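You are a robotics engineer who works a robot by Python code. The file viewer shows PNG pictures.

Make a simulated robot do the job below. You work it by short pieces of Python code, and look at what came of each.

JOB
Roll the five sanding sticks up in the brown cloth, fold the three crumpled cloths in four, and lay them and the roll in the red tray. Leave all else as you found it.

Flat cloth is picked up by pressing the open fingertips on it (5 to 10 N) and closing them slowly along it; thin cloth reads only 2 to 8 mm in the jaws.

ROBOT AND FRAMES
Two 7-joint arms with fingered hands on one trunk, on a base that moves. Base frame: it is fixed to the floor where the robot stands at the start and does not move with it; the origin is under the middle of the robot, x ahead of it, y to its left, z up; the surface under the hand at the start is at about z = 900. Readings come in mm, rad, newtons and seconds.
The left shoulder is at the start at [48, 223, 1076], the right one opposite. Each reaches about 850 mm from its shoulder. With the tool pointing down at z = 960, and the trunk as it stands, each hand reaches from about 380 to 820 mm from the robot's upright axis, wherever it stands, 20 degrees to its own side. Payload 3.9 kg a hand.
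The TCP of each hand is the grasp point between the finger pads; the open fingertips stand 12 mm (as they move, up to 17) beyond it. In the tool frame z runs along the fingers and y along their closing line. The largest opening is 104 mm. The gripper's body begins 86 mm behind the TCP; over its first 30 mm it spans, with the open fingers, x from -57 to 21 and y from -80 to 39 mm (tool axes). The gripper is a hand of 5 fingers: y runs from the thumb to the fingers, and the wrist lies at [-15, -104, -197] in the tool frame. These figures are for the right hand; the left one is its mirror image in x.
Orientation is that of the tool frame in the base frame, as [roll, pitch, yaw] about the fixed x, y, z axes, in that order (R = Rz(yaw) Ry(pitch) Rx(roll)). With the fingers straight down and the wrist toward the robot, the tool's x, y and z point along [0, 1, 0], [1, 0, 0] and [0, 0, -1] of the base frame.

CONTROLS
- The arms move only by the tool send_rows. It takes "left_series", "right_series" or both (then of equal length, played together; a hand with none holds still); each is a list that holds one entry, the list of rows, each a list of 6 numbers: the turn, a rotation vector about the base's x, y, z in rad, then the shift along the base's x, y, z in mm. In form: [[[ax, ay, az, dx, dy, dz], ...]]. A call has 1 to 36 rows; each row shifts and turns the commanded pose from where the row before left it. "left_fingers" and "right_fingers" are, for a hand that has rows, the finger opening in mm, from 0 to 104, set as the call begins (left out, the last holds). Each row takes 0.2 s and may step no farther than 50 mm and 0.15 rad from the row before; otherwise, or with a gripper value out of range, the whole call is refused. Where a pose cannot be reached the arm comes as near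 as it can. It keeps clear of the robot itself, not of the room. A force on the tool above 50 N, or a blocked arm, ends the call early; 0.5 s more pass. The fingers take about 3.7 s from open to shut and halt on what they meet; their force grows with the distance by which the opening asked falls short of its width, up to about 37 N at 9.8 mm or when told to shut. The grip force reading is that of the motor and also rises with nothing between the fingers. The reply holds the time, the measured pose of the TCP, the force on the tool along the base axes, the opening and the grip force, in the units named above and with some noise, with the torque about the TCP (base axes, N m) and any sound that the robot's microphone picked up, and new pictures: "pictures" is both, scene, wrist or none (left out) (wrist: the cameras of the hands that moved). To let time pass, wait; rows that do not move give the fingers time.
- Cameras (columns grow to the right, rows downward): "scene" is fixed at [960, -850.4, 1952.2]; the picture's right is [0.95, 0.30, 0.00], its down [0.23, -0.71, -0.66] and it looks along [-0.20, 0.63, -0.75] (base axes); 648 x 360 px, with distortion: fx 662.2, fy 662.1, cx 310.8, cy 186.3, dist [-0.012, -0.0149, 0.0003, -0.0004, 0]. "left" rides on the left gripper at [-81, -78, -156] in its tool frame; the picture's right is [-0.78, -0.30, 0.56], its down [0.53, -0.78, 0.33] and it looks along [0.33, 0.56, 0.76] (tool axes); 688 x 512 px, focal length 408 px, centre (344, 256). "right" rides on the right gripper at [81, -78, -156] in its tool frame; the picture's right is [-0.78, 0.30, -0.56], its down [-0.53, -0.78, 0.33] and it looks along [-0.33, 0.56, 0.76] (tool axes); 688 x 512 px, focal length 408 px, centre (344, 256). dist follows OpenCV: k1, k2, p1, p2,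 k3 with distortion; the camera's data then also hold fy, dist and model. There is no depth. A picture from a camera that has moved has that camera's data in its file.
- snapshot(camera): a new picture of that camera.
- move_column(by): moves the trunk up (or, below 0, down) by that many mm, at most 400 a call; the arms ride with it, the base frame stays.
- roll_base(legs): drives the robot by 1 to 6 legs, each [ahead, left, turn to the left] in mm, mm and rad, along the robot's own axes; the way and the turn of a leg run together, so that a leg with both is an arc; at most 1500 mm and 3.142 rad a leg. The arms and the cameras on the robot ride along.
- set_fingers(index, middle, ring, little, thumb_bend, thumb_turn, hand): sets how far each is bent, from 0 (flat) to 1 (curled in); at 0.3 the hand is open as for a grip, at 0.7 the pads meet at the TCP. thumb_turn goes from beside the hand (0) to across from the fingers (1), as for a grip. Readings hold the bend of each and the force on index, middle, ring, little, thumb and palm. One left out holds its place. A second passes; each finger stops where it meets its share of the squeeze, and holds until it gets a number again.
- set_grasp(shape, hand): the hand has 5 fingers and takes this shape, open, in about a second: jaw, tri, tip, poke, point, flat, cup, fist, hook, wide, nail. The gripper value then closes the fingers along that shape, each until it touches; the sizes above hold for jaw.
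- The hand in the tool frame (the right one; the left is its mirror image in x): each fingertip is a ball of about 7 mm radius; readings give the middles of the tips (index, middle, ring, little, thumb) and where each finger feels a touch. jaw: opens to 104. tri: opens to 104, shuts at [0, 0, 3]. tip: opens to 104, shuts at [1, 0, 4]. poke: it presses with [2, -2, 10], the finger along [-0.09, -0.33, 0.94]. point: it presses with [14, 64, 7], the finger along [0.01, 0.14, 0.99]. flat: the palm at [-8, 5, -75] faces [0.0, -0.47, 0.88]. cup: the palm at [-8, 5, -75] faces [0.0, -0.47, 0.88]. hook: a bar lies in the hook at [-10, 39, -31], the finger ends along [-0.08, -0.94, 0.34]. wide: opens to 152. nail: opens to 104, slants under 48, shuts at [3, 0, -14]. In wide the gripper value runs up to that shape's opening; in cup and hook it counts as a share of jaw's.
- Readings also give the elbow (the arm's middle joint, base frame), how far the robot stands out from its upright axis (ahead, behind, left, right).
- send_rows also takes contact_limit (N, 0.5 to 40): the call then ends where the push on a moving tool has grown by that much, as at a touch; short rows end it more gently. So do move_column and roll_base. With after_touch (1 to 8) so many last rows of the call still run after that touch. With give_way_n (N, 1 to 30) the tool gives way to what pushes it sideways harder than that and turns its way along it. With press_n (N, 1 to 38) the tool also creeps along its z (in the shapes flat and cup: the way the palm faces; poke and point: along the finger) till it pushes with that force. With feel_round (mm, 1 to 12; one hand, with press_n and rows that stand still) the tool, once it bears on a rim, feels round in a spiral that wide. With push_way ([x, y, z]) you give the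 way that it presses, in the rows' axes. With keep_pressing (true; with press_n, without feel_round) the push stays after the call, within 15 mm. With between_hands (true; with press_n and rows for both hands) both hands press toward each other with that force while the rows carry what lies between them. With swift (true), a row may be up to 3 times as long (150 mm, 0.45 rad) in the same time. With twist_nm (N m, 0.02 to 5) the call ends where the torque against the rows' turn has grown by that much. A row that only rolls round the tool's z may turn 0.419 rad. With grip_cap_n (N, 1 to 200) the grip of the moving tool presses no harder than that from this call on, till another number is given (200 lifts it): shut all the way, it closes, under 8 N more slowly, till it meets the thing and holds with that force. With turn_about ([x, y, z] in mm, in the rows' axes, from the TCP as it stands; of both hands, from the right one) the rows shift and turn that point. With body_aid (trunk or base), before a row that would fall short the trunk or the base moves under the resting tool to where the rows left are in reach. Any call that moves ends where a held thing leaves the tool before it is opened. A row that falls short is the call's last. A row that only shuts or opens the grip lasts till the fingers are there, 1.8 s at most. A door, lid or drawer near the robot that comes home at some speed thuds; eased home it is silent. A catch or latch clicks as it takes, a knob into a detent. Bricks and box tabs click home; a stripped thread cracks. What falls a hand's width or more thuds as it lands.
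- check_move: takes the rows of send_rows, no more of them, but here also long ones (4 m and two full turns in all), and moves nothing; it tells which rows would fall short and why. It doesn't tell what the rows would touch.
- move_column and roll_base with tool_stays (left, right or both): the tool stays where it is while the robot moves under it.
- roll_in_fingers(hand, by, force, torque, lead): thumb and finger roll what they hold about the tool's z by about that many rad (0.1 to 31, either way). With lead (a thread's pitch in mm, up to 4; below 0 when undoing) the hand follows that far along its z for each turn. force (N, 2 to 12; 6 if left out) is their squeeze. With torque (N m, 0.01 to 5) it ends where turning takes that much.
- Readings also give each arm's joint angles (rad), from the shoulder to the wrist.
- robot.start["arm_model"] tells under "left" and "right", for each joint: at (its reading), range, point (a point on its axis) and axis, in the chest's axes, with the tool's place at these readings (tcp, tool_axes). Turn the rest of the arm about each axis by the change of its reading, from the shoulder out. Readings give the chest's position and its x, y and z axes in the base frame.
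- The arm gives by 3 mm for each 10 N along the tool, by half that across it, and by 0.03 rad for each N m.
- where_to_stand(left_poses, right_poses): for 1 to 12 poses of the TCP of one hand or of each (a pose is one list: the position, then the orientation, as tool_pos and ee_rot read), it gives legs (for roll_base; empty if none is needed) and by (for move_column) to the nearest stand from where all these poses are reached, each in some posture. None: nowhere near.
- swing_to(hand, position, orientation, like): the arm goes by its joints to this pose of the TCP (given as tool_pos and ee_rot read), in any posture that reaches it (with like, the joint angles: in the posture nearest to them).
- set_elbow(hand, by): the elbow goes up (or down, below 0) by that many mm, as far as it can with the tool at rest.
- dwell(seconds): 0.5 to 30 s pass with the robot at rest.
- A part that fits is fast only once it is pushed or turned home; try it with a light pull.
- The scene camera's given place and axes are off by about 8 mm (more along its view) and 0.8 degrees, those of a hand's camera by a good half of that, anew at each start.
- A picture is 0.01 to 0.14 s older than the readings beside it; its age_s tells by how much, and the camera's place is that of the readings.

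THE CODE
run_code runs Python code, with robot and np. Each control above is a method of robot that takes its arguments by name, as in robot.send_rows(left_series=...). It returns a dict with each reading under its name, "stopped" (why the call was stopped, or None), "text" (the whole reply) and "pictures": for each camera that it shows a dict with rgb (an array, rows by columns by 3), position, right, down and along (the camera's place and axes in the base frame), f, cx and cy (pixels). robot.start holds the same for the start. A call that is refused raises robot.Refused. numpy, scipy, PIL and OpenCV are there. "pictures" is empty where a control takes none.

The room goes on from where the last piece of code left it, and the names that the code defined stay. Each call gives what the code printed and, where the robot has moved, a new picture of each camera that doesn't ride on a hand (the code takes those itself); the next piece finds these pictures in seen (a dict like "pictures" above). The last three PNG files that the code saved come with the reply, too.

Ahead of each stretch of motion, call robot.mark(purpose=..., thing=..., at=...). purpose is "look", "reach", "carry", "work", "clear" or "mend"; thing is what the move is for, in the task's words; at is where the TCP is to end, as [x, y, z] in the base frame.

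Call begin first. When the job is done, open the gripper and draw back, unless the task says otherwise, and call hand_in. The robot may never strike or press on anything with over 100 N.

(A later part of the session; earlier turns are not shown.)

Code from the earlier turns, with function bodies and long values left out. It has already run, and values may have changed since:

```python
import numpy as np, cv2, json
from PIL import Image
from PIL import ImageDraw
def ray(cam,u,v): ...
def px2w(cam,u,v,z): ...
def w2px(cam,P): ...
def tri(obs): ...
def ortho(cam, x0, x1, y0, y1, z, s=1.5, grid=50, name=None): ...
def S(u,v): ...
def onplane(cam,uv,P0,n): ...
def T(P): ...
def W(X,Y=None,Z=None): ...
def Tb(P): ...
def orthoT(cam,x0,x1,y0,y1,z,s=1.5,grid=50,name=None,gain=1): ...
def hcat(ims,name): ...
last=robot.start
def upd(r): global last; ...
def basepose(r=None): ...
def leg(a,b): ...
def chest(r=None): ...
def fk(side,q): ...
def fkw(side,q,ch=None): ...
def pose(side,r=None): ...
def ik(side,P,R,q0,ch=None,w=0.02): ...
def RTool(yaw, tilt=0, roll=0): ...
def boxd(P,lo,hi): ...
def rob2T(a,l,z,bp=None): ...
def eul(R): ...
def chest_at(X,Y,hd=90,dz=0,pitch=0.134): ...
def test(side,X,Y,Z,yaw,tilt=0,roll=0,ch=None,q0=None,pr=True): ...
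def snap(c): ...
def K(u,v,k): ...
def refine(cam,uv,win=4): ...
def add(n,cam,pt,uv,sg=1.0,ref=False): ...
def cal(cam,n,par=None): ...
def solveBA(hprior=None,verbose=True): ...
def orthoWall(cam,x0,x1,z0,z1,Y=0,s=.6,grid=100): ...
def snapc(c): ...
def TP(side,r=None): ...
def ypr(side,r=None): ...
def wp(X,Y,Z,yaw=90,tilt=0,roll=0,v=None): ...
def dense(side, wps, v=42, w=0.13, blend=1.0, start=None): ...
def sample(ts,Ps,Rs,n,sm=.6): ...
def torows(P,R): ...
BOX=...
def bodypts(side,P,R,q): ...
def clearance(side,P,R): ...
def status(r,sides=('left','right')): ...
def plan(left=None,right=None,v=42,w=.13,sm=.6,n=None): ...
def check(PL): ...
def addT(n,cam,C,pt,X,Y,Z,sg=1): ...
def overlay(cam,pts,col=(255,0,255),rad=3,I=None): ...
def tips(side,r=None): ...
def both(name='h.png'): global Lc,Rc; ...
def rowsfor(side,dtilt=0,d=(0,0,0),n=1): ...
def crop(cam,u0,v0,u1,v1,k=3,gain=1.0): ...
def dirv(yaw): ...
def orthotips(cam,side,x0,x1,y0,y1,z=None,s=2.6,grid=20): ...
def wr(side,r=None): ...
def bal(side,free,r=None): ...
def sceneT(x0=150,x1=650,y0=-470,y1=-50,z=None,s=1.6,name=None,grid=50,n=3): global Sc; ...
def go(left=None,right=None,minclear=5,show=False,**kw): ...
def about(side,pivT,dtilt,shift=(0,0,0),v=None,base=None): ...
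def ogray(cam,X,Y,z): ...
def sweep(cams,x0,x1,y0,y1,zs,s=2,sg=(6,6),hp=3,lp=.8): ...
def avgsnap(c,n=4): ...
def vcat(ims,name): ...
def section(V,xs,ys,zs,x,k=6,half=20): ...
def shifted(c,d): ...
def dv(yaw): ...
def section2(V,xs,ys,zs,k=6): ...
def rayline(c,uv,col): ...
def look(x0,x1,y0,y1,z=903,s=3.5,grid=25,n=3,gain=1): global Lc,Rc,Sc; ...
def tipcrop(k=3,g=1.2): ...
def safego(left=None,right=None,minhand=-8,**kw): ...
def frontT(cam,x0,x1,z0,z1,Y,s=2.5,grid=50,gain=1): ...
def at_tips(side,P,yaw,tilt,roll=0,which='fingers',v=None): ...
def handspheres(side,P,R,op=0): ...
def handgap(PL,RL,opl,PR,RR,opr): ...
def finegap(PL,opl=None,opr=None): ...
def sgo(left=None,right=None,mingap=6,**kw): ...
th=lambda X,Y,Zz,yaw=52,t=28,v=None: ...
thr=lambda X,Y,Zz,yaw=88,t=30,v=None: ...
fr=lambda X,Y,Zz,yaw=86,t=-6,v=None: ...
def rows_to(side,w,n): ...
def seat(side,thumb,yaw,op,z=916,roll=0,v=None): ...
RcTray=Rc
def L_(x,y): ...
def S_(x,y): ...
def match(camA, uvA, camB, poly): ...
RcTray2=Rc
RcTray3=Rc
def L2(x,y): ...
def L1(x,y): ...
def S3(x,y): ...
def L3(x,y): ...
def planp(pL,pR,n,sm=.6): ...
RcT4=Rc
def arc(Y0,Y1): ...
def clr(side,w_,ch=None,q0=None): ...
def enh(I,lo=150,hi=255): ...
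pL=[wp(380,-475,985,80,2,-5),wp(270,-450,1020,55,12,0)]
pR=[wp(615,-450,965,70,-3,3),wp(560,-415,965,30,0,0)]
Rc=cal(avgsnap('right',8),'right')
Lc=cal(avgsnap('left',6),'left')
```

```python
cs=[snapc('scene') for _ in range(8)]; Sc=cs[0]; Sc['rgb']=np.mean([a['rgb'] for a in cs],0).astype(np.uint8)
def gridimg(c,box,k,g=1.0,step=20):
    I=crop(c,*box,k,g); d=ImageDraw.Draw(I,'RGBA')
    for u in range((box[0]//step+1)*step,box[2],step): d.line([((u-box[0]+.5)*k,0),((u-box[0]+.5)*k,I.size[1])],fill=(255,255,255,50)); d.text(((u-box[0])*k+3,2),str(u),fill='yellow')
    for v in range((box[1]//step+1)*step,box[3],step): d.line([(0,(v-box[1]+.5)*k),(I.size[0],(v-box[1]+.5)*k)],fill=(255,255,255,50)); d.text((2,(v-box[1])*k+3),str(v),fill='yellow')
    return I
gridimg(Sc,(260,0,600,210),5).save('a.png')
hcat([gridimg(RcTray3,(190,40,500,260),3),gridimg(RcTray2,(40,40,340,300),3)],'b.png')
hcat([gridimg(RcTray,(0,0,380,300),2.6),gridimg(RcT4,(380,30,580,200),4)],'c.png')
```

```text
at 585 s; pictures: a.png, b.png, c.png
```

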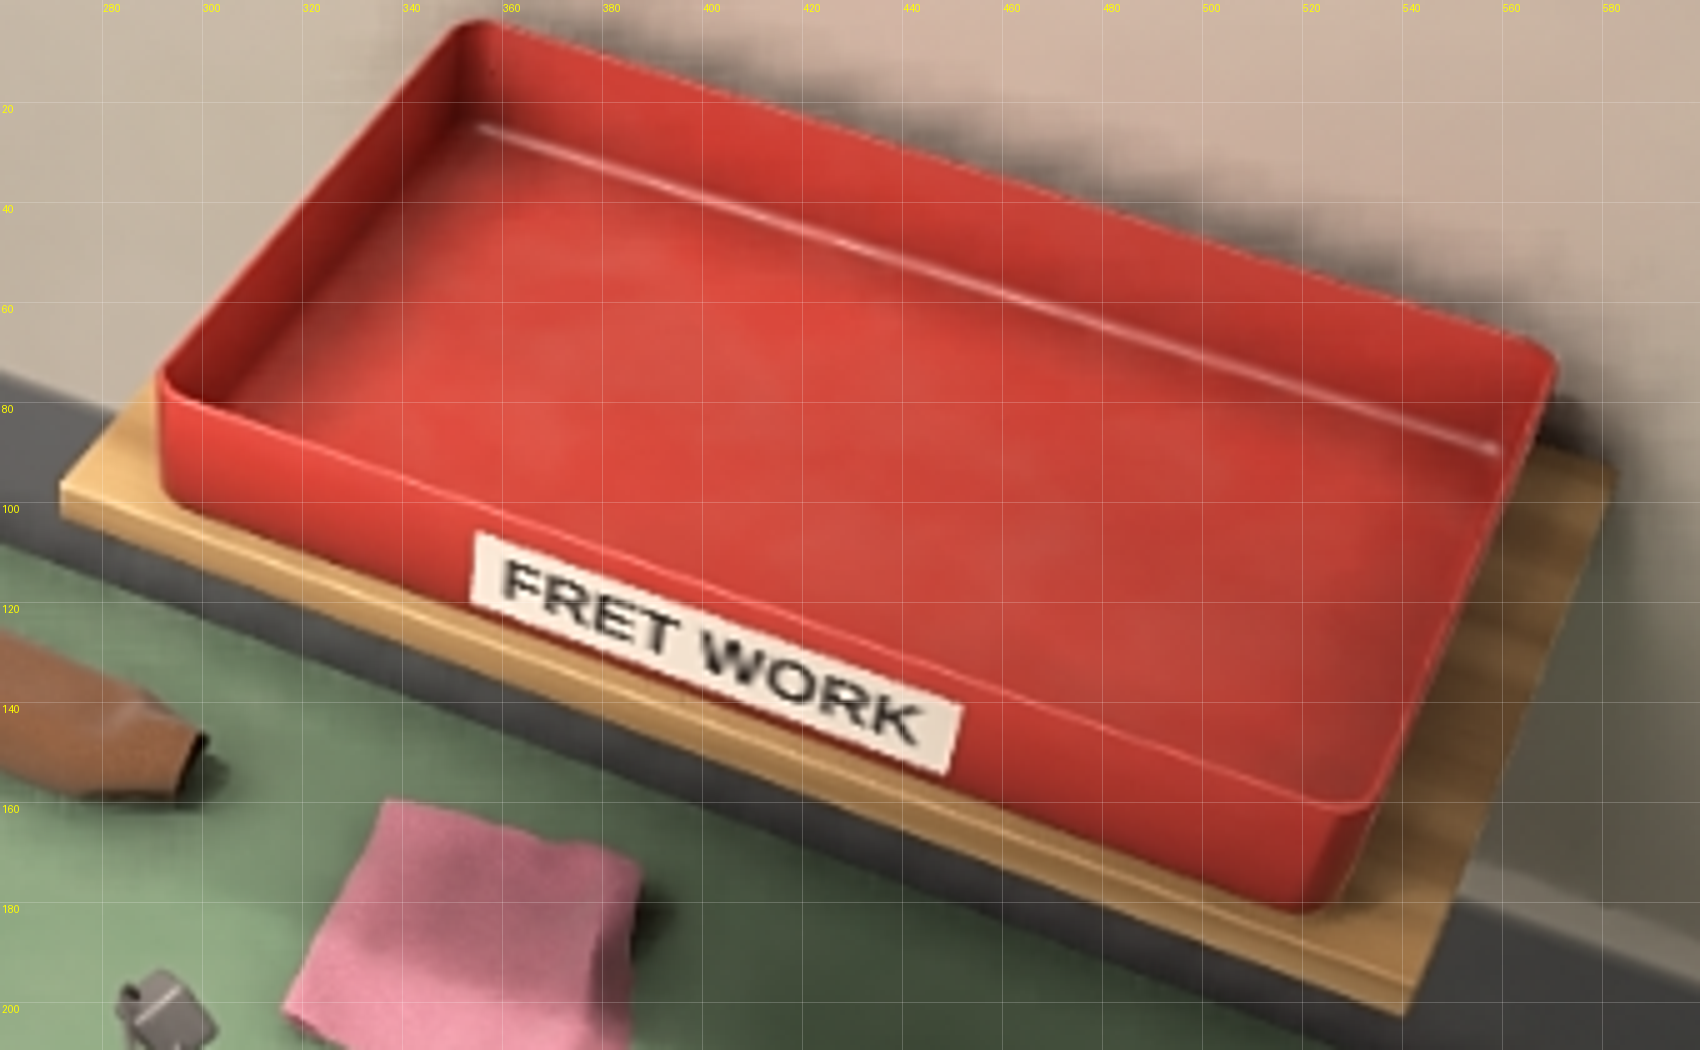

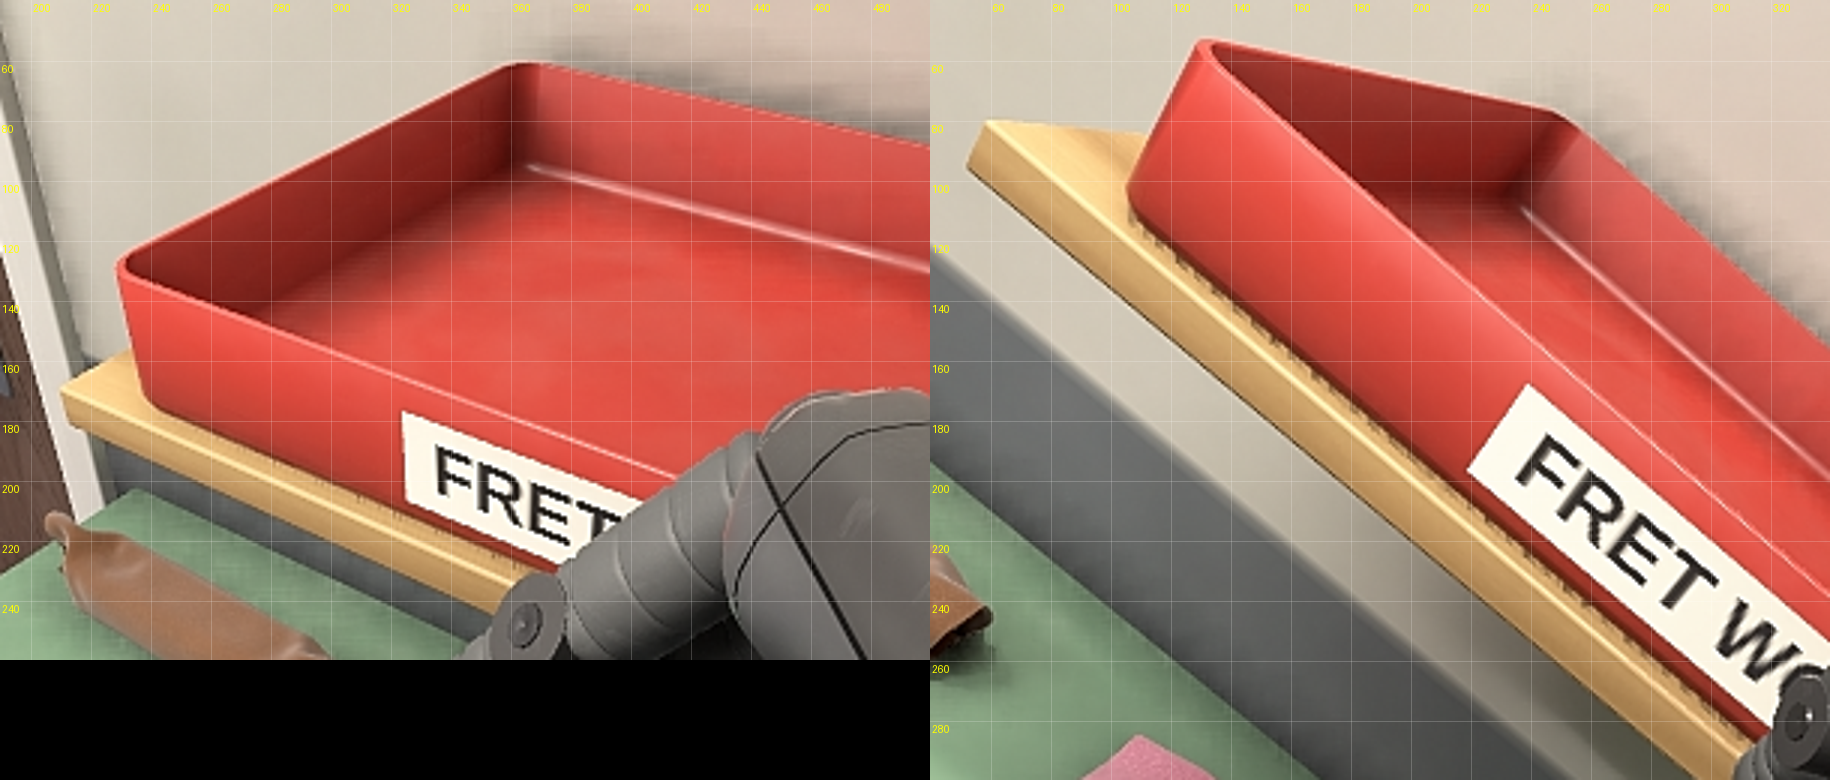

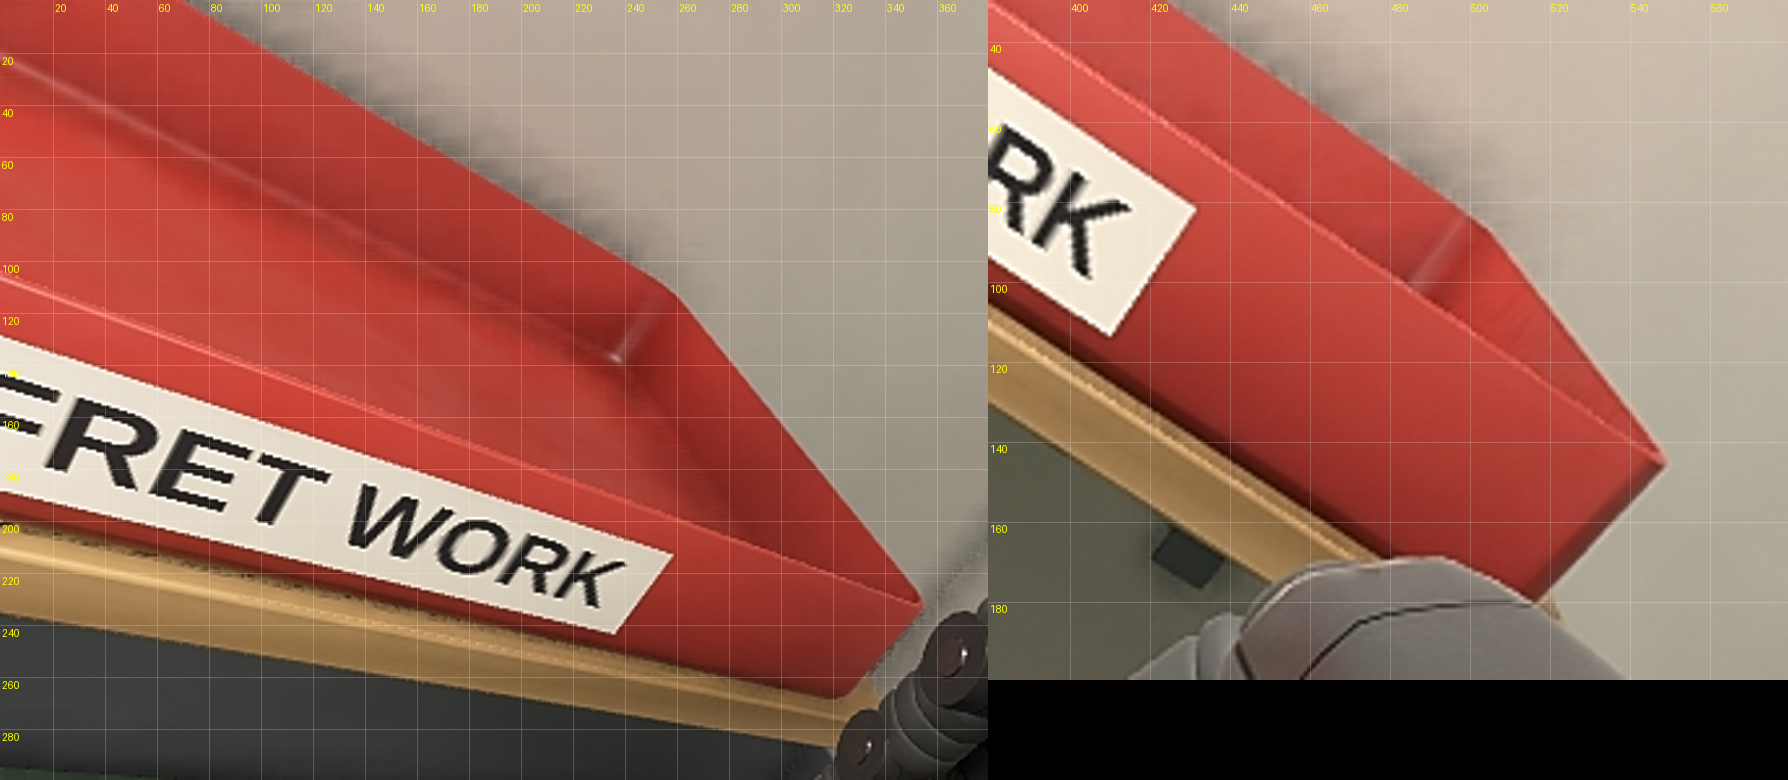

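```python
A_=lambda x,y:(Sc,260+x/5-.4,y/5-.4)
B3=lambda x,y:(RcTray3,190+x/3-.33,40+y/3-.33)
B2=lambda x,y:(RcTray2,40+(x-930)/3-.33,40+y/3-.33)
C1=lambda x,y:(RcTray,x/2.6-.3,y/2.6-.3)
C4=lambda x,y:(RcT4,380+(x-988)/4-.37,30+y/4-.37)
for nm,o in [('label TL',[A_(476,532),B3(402,411),B2(1527,383)]),('label BL',[A_(470,602),B3(406,500),B2(1466,470)]),('label TR',[A_(964,706),C1(673,555),C4(1196,209)]),('label BR',[A_(947,775),C1(615,634),C4(1111,336)]),
  ('shelf FL top',[A_(61,483),B3(60,388),B2(987,121)]),('shelf FL bot',[A_(61,516),B3(67,424),B2(966,168)]),
  ('rim FL',[A_(165,392),B3(120,272),B2(1205,43)]),('rim BL',[A_(468,22),B3(520,64),B2(1560,113)]),('rim FR',[A_(1355,808),C1(920,607),C4(1664,465)]),('rim BR',[A_(1552,350),C1(668,285),C4(1484,226)]),
  ('floor BL',[A_(478,128),B3(527,166),B2(1521,207)]),('floor BR',[A_(1498,452),C1(620,359)])]:
    P,res=tri(o); print(nm,Tb(P).round(1),np.round(res,1))
```

```text
label TL [ 482.6 -255.2 1256.8] [2.  1.6 1.5]
label BL [ 482.4 -255.1 1226.1] [2.3 1.7 1.6]
label TR [ 644.2 -256.1 1258.1] [2.3 2.2 1.6]
label BR [ 644.1 -256.3 1227.9] [2.7 2.5 1.7]
shelf FL top [ 330.6 -258.9 1214.8] [2.  2.3 1.1]
shelf FL bot [ 330.8 -259.9 1200.5] [2.2 2.5 1.5]
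rim FL [ 369.6 -254.  1267.8] [1.1 2.4 1.8]
rim BL [ 361.9  -15.1 1264.7] [1.5 2.  1.7]
rim FR [ 759.9 -251.4 1267.3] [3.5 3.  2.9]
rim BR [ 759.1  -16.2 1267.5] [3.7 1.5 3.1]
floor BL [ 370.3  -19.1 1223.2] [1.7 1.9 2. ]
floor BR [ 753.   -23.2 1226.7] [2.8 2.8]
at 585 s; pictures: none, as the robot has not moved
```

```python
BOX['shelf']=([328,-262,1198],[796,0,1218]); BOX['trayF']=([360,-259,1216],[766,-248,1270])
BOX['trayL']=([359,-259,1216],[369,-10,1270]); BOX['trayR']=([757,-259,1216],[767,-10,1270]); BOX['trayB']=([360,-20,1216],[766,-10,1270])
def bodypts2(side,P,R,q,ch):
    m=1 if side=='right' else -1; pts=fkw(side,q,ch)[2]
    loc={'cam':([81*m,-78,-160],32),'body':([-17*m,-20,-110],55),'wrist':([-15*m,-104,-197],45),'mid':([-15*m,-65,-155],45),'knuck':([-15*m,25,-70],25)}
    o={k:(Tb(P+R@np.array(a)),r) for k,(a,r) in loc.items()}
    for t in (.25,.5,.75): o['fore%d'%(t*100)]=(Tb(pts[5]*(1-t)+pts[3]*t),48)
    o['elbow']=(Tb(pts[3]),62); return o
def chk(side,poses,ch,q0=None,pr=True):
    q=np.array(last[side+'_joint angles']) if q0 is None else np.array(q0); out=[]
    for a in poses:
        w_=wp(*a); q,e,er=ik(side,w_[0],w_[1],q,ch); b=bodypts2(side,w_[0],w_[1],q,ch)
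        d=min((round(float(boxd(c,lo,hi)-r_)),k,n) for k,(c,r_) in b.items() for n,(lo,hi) in BOX.items())
        out.append((round(e+er*200),d))
        if pr: print('  ',side[0],a,'err',round(e+er*200),d,q.round(1))
    return out
qR0=[2.03,0.48,-1.93,1.4,-1.67,1.11,-2.16]; qL0=[2.07,0.04,-2.1,1.22,-1.86,0.78,-1.67]
print(Tb(np.zeros(3)), last['chest position'])
for Yb in (-892,-800):
  for dz in (0,100,185):
    ch=chest_at(338,Yb,90,dz); print('base',Yb,'dz',dz)
    chk('right',[(690,-300,1310,85,15),(690,-85,1240,85,15),(560,-55,1240,90,18),(432,-55,1240,90,18),(635,-215,1242,92,10),(445,-85,916,90,10),(445,-300,1040,90,10),(278,-98,916,94,0)],ch,qR0)
    chk('left',[(432,-55,1240,85,18),(420,-215,1242,90,10),(263,-310,916,118,0),(62,-98,916,92,0)],ch,qL0)
```

```text
[-319.32354416 -314.50603197    0.        ] [540.6, -682.8, 1084.2]
base -892 dz 0
   r (690, -300, 1310, 85, 15) err 0 (95, 'knuck', 'trayF') [ 2.6  0.7 -1.7  1.  -1.6  1.4 -2.8]
   r (690, -85, 1240, 85, 15) err 68 (34, 'body', 'trayR') [ 2.2  0.3 -1.7  0.3 -1.6  1.  -3. ]
   r (560, -55, 1240, 90, 18) err 70 (26, 'knuck', 'wall') [ 2.2  0.1 -1.7  0.2 -1.6  0.9 -3. ]
   r (432, -55, 1240, 90, 18) err 78 (26, 'knuck', 'wall') [ 2.2 -0.1 -1.7  0.1 -1.6  0.9 -2.8]
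   r (635, -215, 1242, 92, 10) err 0 (22, 'body', 'trayF') [ 2.4  0.5 -1.7  0.7 -1.5  1.3 -2.9]
   r (445, -85, 916, 90, 10) err 0 (46, 'knuck', 'wall') [ 1.8  0.  -1.8  0.4 -1.7  0.8 -2.6]
   r (445, -300, 1040, 90, 10) err 0 (38, 'body', 'shelf') [ 2.2  0.6 -1.8  1.7 -1.9  1.2 -1.9]
   r (278, -98, 916, 94, 0) err 60 (44, 'wrist', 'shelf') [ 1.7 -0.3 -1.6  0.1 -1.8  0.9 -2.6]
   l (432, -55, 1240, 85, 18) err 130 (25, 'body', 'trayL') [ 2.1 -0.3 -1.8  0.1 -1.6  0.8 -2.6]
   l (420, -215, 1242, 90, 10) err 29 (22, 'body', 'trayF') [ 2.3 -0.4 -1.7  0.1 -1.6  1.3 -2.6]
   l (263, -310, 916, 118, 0) err 0 (60, 'knuck', 'table') [ 2.1  0.3 -2.   1.6 -1.8  1.4 -1.3]
   l (62, -98, 916, 92, 0) err 13 (47, 'knuck', 'wall') [ 1.8  0.3 -1.7  0.3 -1.6  0.9 -3. ]
base -892 dz 100
   r (690, -300, 1310, 85, 15) err 0 (95, 'elbow', 'wallbox') [ 2.5  0.9 -1.8  1.4 -1.7  1.3 -2.6]
   r (690, -85, 1240, 85, 15) err 31 (34, 'body', 'trayR') [ 2.1  0.4 -1.7  0.4 -1.6  0.9 -3. ]
   r (560, -55, 1240, 90, 18) err 32 (26, 'knuck', 'wall') [ 2.   0.1 -1.7  0.2 -1.6  0.9 -3. ]
   r (432, -55, 1240, 90, 18) err 40 (26, 'knuck', 'wall') [ 2.  -0.1 -1.7  0.1 -1.6  0.8 -2.8]
   r (635, -215, 1242, 92, 10) err 0 (22, 'body', 'trayF') [ 2.3  0.7 -1.8  1.1 -1.6  1.1 -2.7]
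   r (445, -85, 916, 90, 10) err 1 (46, 'knuck', 'wall') [ 1.6 -0.1 -1.8  0.2 -1.7  0.6 -2.7]
   r (445, -300, 1040, 90, 10) err 0 (38, 'body', 'shelf') [ 2.   0.6 -1.8  1.8 -2.2  1.2 -1.8]
   r (278, -98, 916, 94, 0) err 65 (44, 'wrist', 'shelf') [ 1.6 -0.3 -1.6  0.1 -2.   0.7 -2.6]
   l (432, -55, 1240, 85, 18) err 95 (25, 'body', 'trayL') [ 2.  -0.3 -1.8  0.1 -1.6  0.7 -2.6]
   l (420, -215, 1242, 90, 10) err 0 (22, 'body', 'trayF') [ 2.2 -0.2 -1.8  0.6 -1.6  1.2 -2.3]
   l (263, -310, 916, 118, 0) err 0 (60, 'knuck', 'table') [ 2.   0.2 -2.1  1.6 -2.   1.3 -1.2]
   l (62, -98, 916, 92, 0) err 15 (47, 'knuck', 'wall') [ 1.6  0.2 -1.7  0.3 -1.6  0.8 -3. ]
base -892 dz 185
   r (690, -300, 1310, 85, 15) err 0 (70, 'elbow', 'wallbox') [ 2.4  1.1 -1.8  1.6 -1.8  1.2 -2.4]
   r (690, -85, 1240, 85, 15) err 9 (34, 'body', 'trayR') [ 2.   0.4 -1.7  0.4 -1.6  0.9 -3. ]
   r (560, -55, 1240, 90, 18) err 9 (26, 'knuck', 'wall') [ 1.9  0.1 -1.7  0.2 -1.6  0.8 -3. ]
   r (432, -55, 1240, 90, 18) err 18 (26, 'knuck', 'wall') [ 1.9 -0.1 -1.7  0.1 -1.6  0.8 -2.8]
   r (635, -215, 1242, 92, 10) err 0 (22, 'body', 'trayF') [ 2.2  0.8 -1.8  1.3 -1.7  1.  -2.6]
   r (445, -85, 916, 90, 10) err 20 (46, 'knuck', 'wall') [ 1.4 -0.1 -1.8  0.1 -1.7  0.5 -2.6]
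   r (445, -300, 1040, 90, 10) err 0 (38, 'body', 'shelf') [ 1.7  0.6 -1.7  1.8 -2.4  1.2 -1.7]
   r (278, -98, 916, 94, 0) err 81 (44, 'wrist', 'shelf') [ 1.4 -0.3 -1.5  0.1 -2.2  0.6 -2.5]
   l (432, -55, 1240, 85, 18) err 76 (25, 'body', 'trayL') [ 1.9 -0.4 -1.9  0.1 -1.7  0.7 -2.5]
   l (420, -215, 1242, 90, 10) err 0 (22, 'body', 'trayF') [ 2.2 -0.1 -2.   0.9 -1.6  1.1 -2.1]
   l (263, -310, 916, 118, 0) err 0 (60, 'knuck', 'table') [ 1.8  0.2 -2.2  1.5 -2.1  1.2 -1.1]
   l (62, -98, 916, 92, 0) err 29 (47, 'knuck', 'wall') [ 1.5  0.2 -1.7  0.2 -1.6  0.6 -3. ]
base -800 dz 0
   r (690, -300, 1310, 85, 15) err 0 (95, 'knuck', 'trayF') [ 2.7  0.9 -1.7  1.4 -1.6  1.6 -2.6]
   r (690, -85, 1240, 85, 15) err 1 (34, 'body', 'trayR') [ 2.3  0.5 -1.7  0.5 -1.6  1.2 -3. ]
   r (560, -55, 1240, 90, 18) err 0 (26, 'knuck', 'wall') [ 2.3  0.3 -1.7  0.5 -1.6  1.1 -2.9]
   r (432, -55, 1240, 90, 18) err 0 (26, 'knuck', 'wall') [ 2.3 -0.1 -1.7  0.2 -1.6  1.2 -2.8]
   r (635, -215, 1242, 92, 10) err 0 (22, 'body', 'trayF') [ 2.5  0.8 -1.7  1.3 -1.5  1.4 -2.7]
   r (445, -85, 916, 90, 10) err 0 (46, 'knuck', 'wall') [ 1.9  0.4 -1.8  1.2 -2.1  1.  -2. ]
   r (445, -300, 1040, 90, 10) err 0 (38, 'body', 'shelf') [ 2.2  0.7 -1.7  2.1 -1.9  1.4 -1.7]
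   r (278, -98, 916, 94, 0) err 0 (37, 'fore25', 'shelf') [ 1.8 -0.1 -1.7  0.7 -1.9  1.1 -2.3]
   l (432, -55, 1240, 85, 18) err 53 (25, 'body', 'trayL') [ 2.2 -0.4 -1.8  0.1 -1.5  1.  -2.6]
   l (420, -215, 1242, 90, 10) err 0 (22, 'body', 'trayF') [ 2.5 -0.1 -1.8  0.8 -1.4  1.4 -2.2]
   l (263, -310, 916, 118, 0) err 0 (60, 'knuck', 'table') [ 2.3  0.3 -2.1  2.  -1.8  1.4 -1.1]
   l (62, -98, 916, 92, 0) err 0 (47, 'knuck', 'wall') [ 2.   0.6 -2.   1.2 -1.6  0.9 -2.5]
base -800 dz 100
   r (690, -300, 1310, 85, 15) err 0 (58, 'elbow', 'wallbox') [ 2.6  1.1 -1.7  1.7 -1.7  1.5 -2.5]
   r (690, -85, 1240, 85, 15) err 0 (34, 'body', 'trayR') [ 2.2  0.7 -1.7  1.  -1.7  1.1 -2.7]
   r (560, -55, 1240, 90, 18) err 0 (26, 'knuck', 'wall') [ 2.2  0.5 -1.7  1.  -1.8  1.  -2.6]
   r (432, -55, 1240, 90, 18) err 0 (26, 'knuck', 'wall') [ 2.2  0.2 -1.7  0.9 -1.8  1.1 -2.4]
   r (635, -215, 1242, 92, 10) err 0 (22, 'body', 'trayF') [ 2.3  0.9 -1.7  1.6 -1.7  1.3 -2.5]
   r (445, -85, 916, 90, 10) err 0 (41, 'fore25', 'shelf') [ 1.7  0.4 -1.8  1.2 -2.3  0.9 -1.9]
   r (445, -300, 1040, 90, 10) err 0 (38, 'body', 'shelf') [ 2.   0.7 -1.7  2.2 -2.2  1.4 -1.6]
   r (278, -98, 916, 94, 0) err 0 (28, 'fore25', 'shelf') [ 1.6 -0.1 -1.7  0.7 -2.   1.  -2.2]
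   l (432, -55, 1240, 85, 18) err 14 (25, 'body', 'trayL') [ 2.1 -0.4 -1.8  0.2 -1.6  1.  -2.6]
   l (420, -215, 1242, 90, 10) err 0 (22, 'body', 'trayF') [ 2.4 -0.  -1.8  1.2 -1.6  1.3 -1.9]
   l (263, -310, 916, 118, 0) err 0 (60, 'knuck', 'table') [ 2.   0.3 -2.1  1.9 -2.   1.4 -0.9]
   l (62, -98, 916, 92, 0) err 0 (47, 'knuck', 'wall') [ 1.8  0.6 -2.   1.1 -1.8  0.7 -2.4]
base -800 dz 185
   r (690, -300, 1310, 85, 15) err 0 (39, 'elbow', 'wallbox') [ 2.4  1.3 -1.7  2.  -1.8  1.4 -2.4]
   r (690, -85, 1240, 85, 15) err 0 (34, 'body', 'trayR') [ 2.1  0.8 -1.7  1.2 -1.8  0.9 -2.6]
   r (560, -55, 1240, 90, 18) err 0 (26, 'knuck', 'wall') [ 2.   0.6 -1.7  1.2 -1.9  0.9 -2.4]
   r (432, -55, 1240, 90, 18) err 0 (26, 'knuck', 'wall') [ 2.   0.3 -1.8  1.1 -2.   1.  -2.2]
   r (635, -215, 1242, 92, 10) err 0 (22, 'body', 'trayF') [ 2.2  1.  -1.7  1.7 -1.8  1.2 -2.4]
   r (445, -85, 916, 90, 10) err 0 (33, 'fore25', 'shelf') [ 1.5  0.3 -1.8  1.1 -2.4  0.8 -1.9]
   r (445, -300, 1040, 90, 10) err 0 (38, 'body', 'shelf') [ 1.7  0.7 -1.8  2.2 -2.5  1.4 -1.5]
   r (278, -98, 916, 94, 0) err 0 (20, 'fore25', 'shelf') [ 1.4 -0.2 -1.6  0.5 -2.2  0.9 -2.3]
   l (432, -55, 1240, 85, 18) err 0 (25, 'body', 'trayL') [ 2.  -0.3 -1.9  0.5 -1.7  0.9 -2.3]
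   l (420, -215, 1242, 90, 10) err 0 (22, 'body', 'trayF') [ 2.4 -0.  -1.9  1.4 -1.7  1.2 -1.7]
   l (263, -310, 916, 118, 0) err 0 (60, 'knuck', 'table') [ 1.9  0.2 -2.3  1.8 -2.2  1.3 -0.8]
   l (62, -98, 916, 92, 0) err 0 (47, 'knuck', 'wall') [ 1.7  0.5 -2.1  1.  -1.8  0.6 -2.3]
at 585 s; pictures: none, as the robot has not moved
```

```python
path=[wp(536,-402,945,6),wp(530,-400,918,-2)]
robot.mark(purpose='reach',thing='yellow cloth',at=W(530,-400,915).tolist())
r=sgo(right=path,v=20,w=.11,quiet=True)
r=upd(robot.send_rows(right_series=[[[0.]*6]*4],press_n=8,push_way=[0,0,-1])); status(r,['right'])
print(Tb(tips('right')).round(1)[[0,1,4]])
Rc=cal(avgsnap('right',2),'right'); Rc=cal(avgsnap('right',4),'right'); Lc=cal(avgsnap('left',4),'left')
vcat([orthoT(Rc,380,700,-480,-310,905,s=3.5,grid=25),orthoT(Lc,380,700,-480,-310,905,s=3.5,grid=25)],'o.png')
```

```text
right T [ 530.  -399.8  912. ] ypr [-2.   0.1  0.3] F [0.9, -0.6, 9.9] w 40.6 g 0.0 ff [0.0, 0.0, 0.0, 0.0, 0.1, 0.1]
t 588.6 stopped None ["right joints allow a turn about the tool's z of: [3.665, -2.269]"]
[[ 557.  -392.2  908.2]
 [ 557.2 -409.8  907.6]
 [ 501.7 -398.4  908.9]]
at 589 s; pictures: scene, o.png
```

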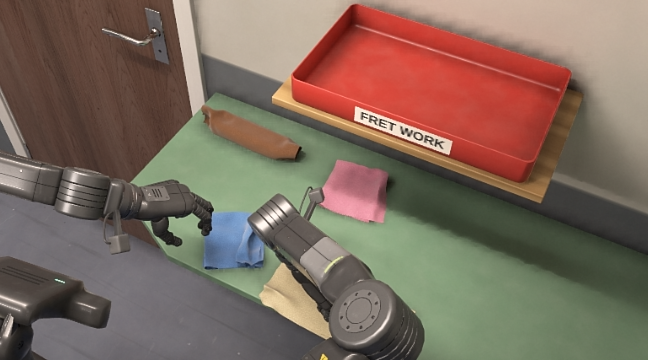

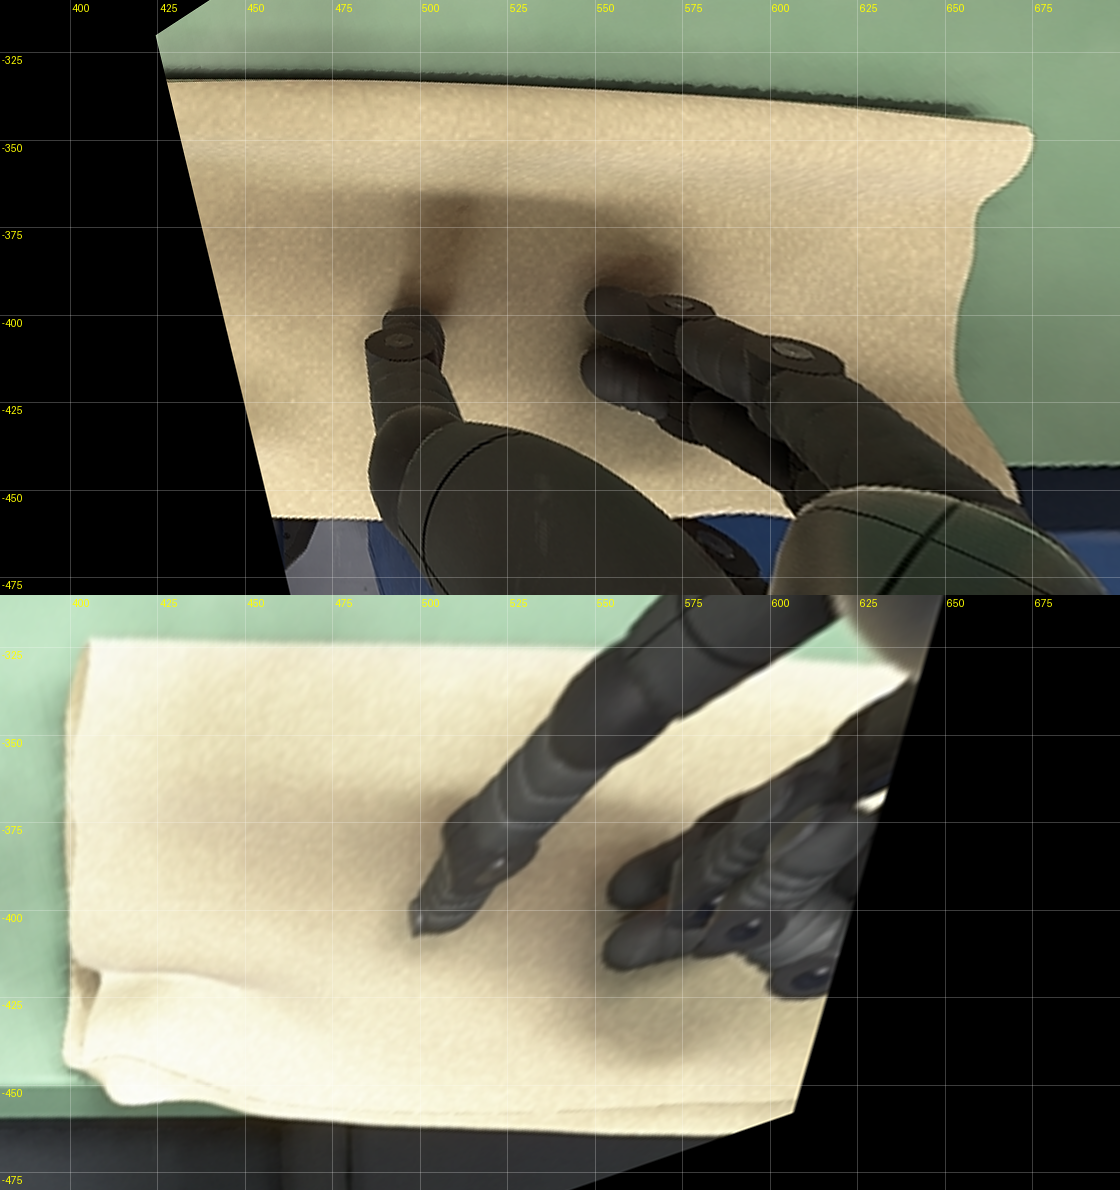

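```python
robot.mark(purpose='work',thing='yellow cloth',at=W(530,-400,985).tolist())
r=upd(robot.send_rows(right_series=[[[0.]*6]*11],right_fingers=0,press_n=8,push_way=[0,0,-1],grip_cap_n=25)); status(r,['right'])
r=sgo(right=[wp(531,-398,975,0)],v=20)
both(); both()
```

```text
right T [ 529.5 -399.9  912.8] ypr [-2.  -0.1  0.3] F [-0.7, -0.1, 7.7] w 0.0 g 24.9 ff [0.0, 0.0, 0.0, 0.0, 0.0, 0.0]
t 592.8 stopped None ["right joints allow a turn about the tool's z of: [3.665, -2.269]"]
right T [ 531.7 -398.3  970.9] ypr [-0.1  0.3 -0.5] F [0.0, -0.1, -0.3] w 0.0 g 25.1 ff [0.0, 0.0, 0.0, 0.1, 0.0, 0.1]
t 594.4 stopped None ["right joints allow a turn about the tool's z of: [3.84, -2.269]"]
at 594 s; pictures: scene, h.png
```

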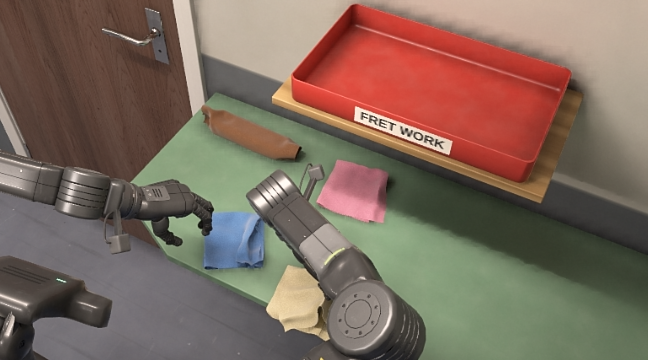

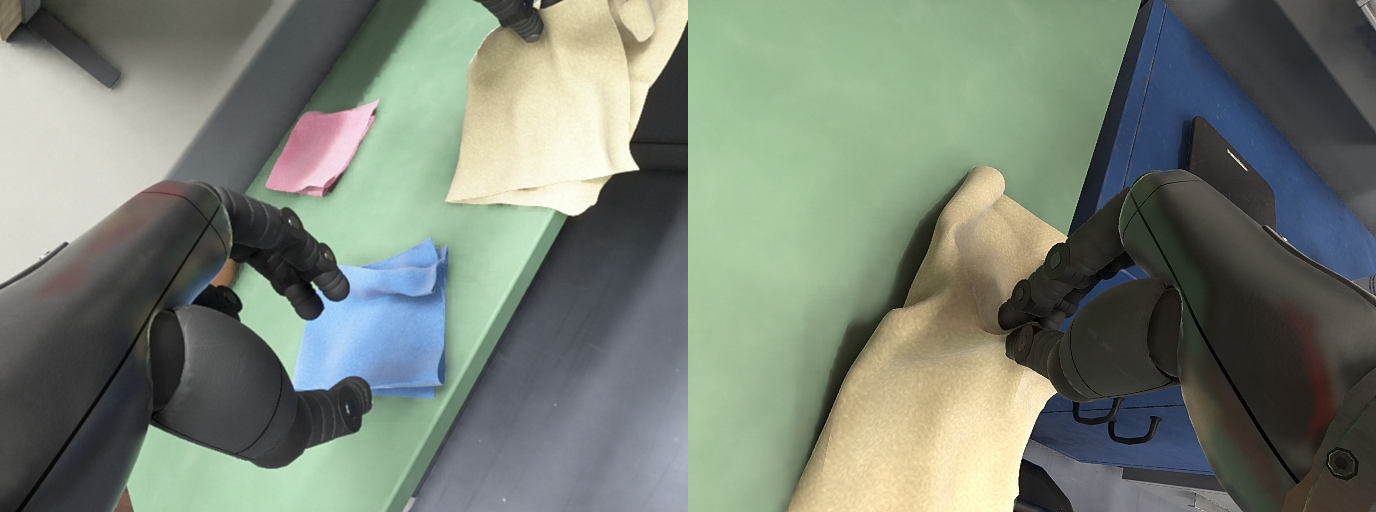

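```python
Lc=cal(avgsnap('left',6),'left'); Rc=cal(avgsnap('right',4),'right')
cs=[snapc('scene') for _ in range(6)]; Sc=cs[0]; Sc['rgb']=np.mean([a['rgb'] for a in cs],0).astype(np.uint8)
hcat([crop(Lc,430,0,688,230,4,0.75),crop(Sc,255,255,345,345,8,1.0)],'c.png')
vcat([orthoT(Lc,380,700,-490,-290,903,s=3.5,grid=25),orthoT(Rc,380,700,-490,-290,903,s=3.5,grid=25)],'o.png')
```

```text
at 594 s; pictures: c.png, o.png
```

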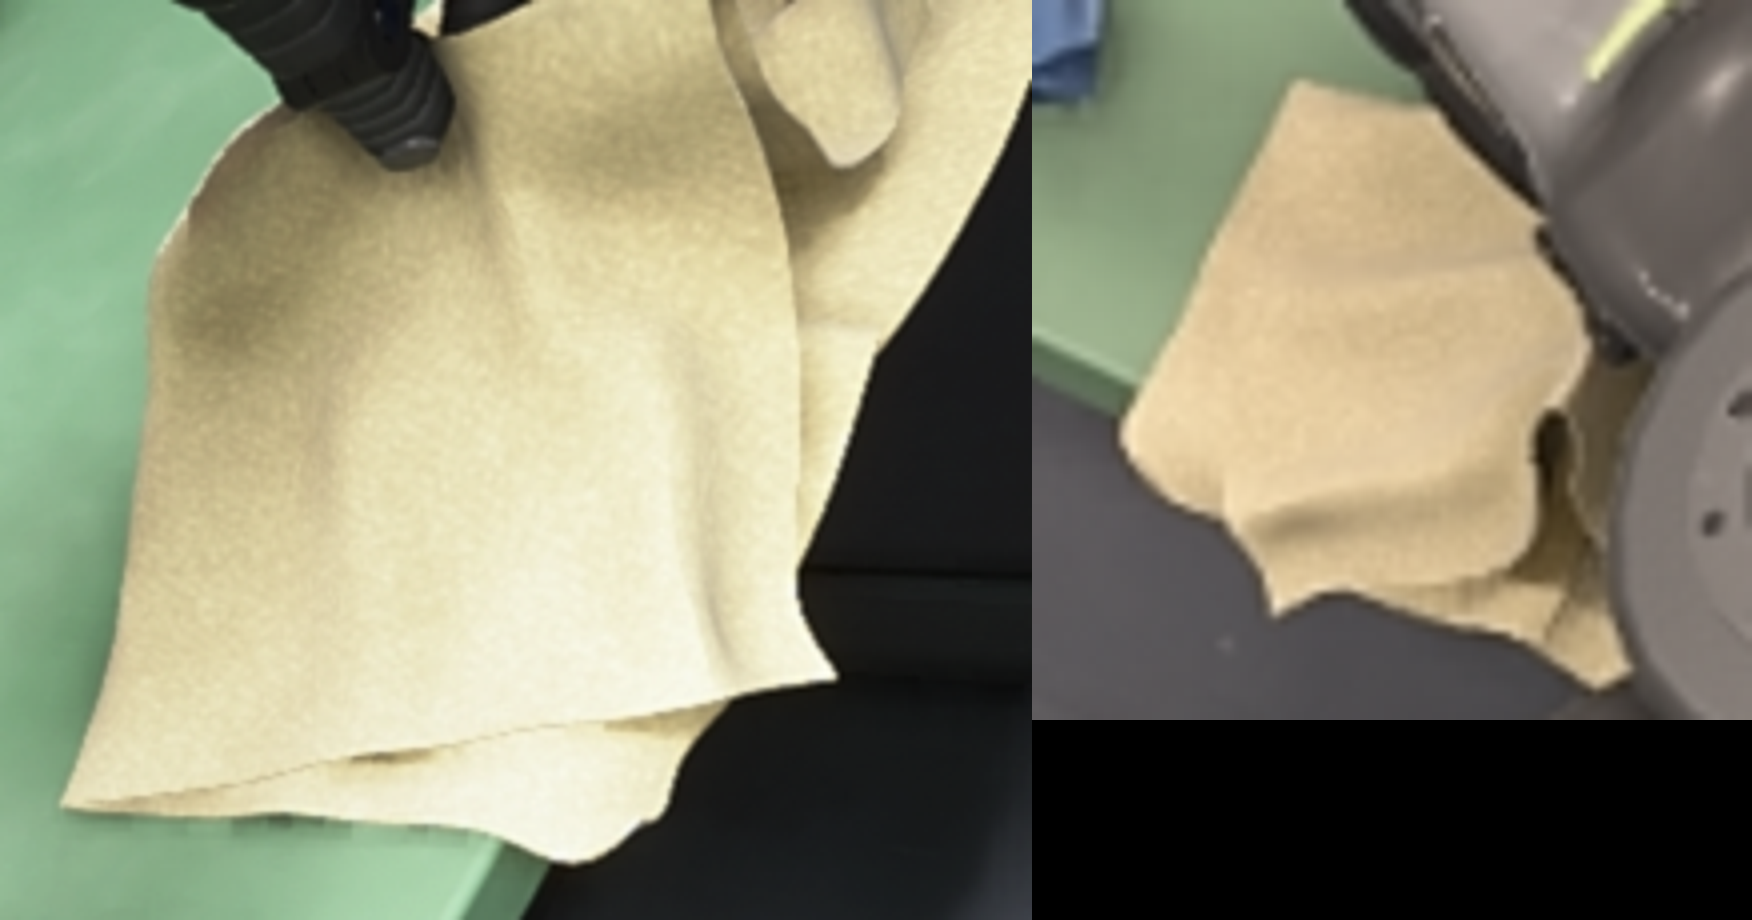

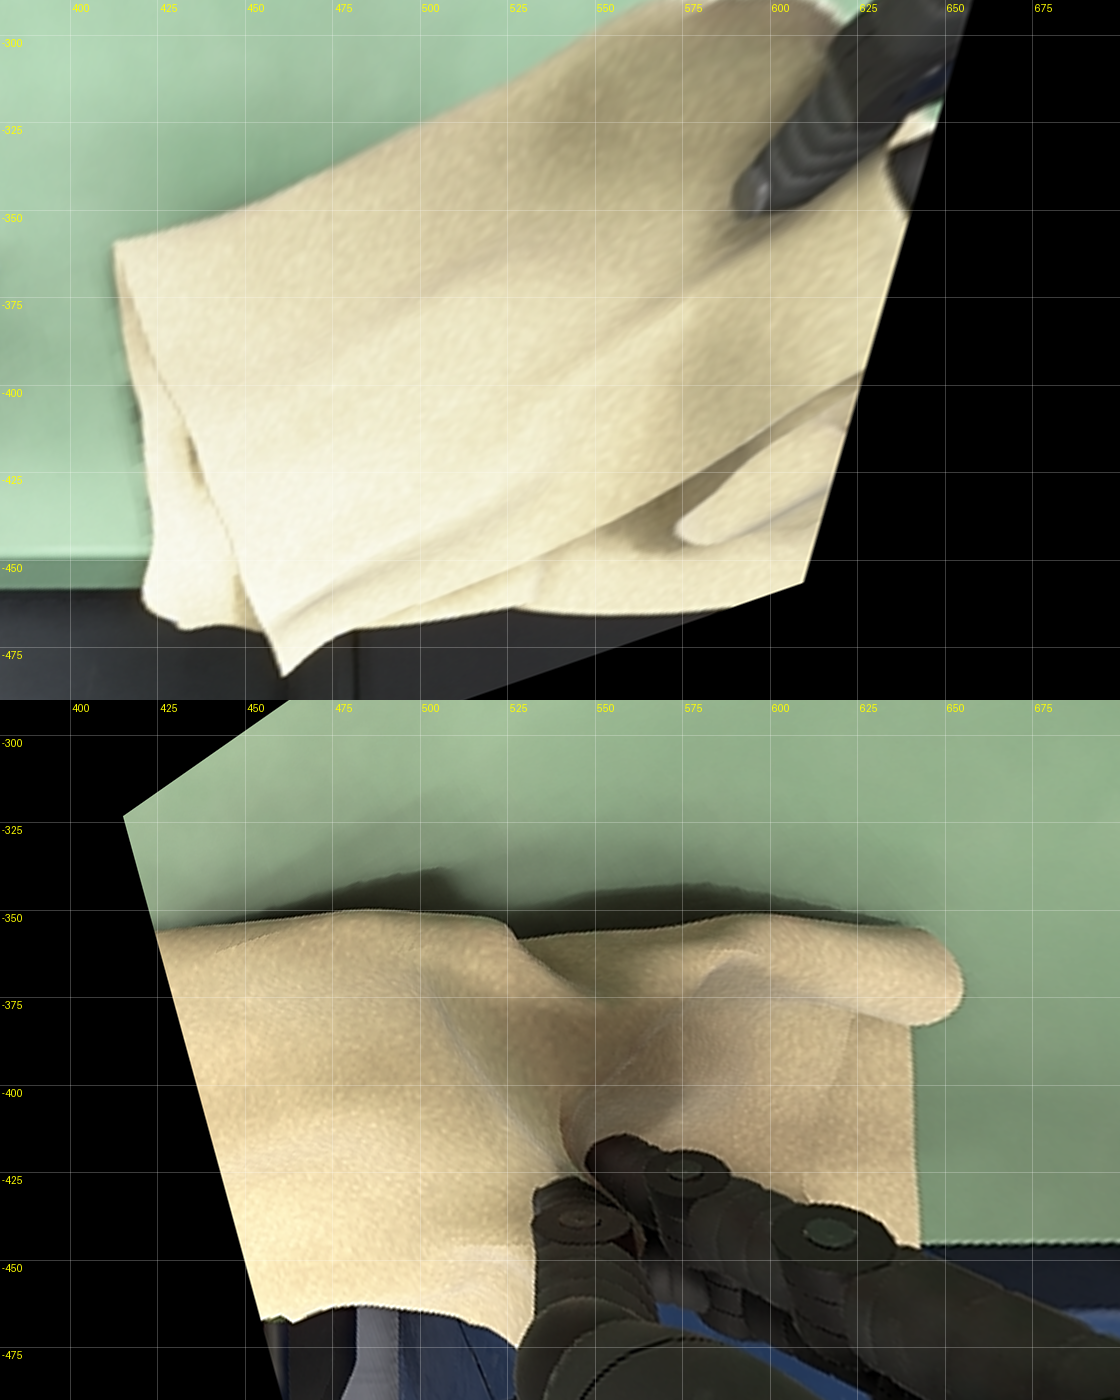

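```python
robot.mark(purpose='mend',thing='yellow cloth',at=W(532,-378,920).tolist())
r=sgo(right=[wp(532,-385,945,0),wp(532,-378,919,0)],v=14,quiet=True)
r=sgo(right=[wp(532,-378,918,0)],rf=70,n=12,quiet=True)
status(r,['right'])
Rc=cal(avgsnap('right',2),'right'); Rc=cal(avgsnap('right',4),'right'); Lc=cal(avgsnap('left',4),'left')
vcat([orthoT(Lc,380,700,-490,-290,905,s=3.5,grid=25),orthoT(Rc,380,700,-490,-290,905,s=3.5,grid=25)],'o.png')
hcat([Image.fromarray(Lc['rgb']),Image.fromarray(Rc['rgb'])],'h.png')
```

```text
right T [ 532.4 -378.6  917.8] ypr [ 0.3 -0.2  0.2] F [0.3, 0.2, -0.3] w 70.2 g 0.1 ff [0.0, 0.0, 0.0, 0.0, 0.1, 0.0]
t 599.5 stopped None ["right joints allow a turn about the tool's z of: [3.84, -2.269]"]
at 600 s; pictures: scene, o.png, h.png
```

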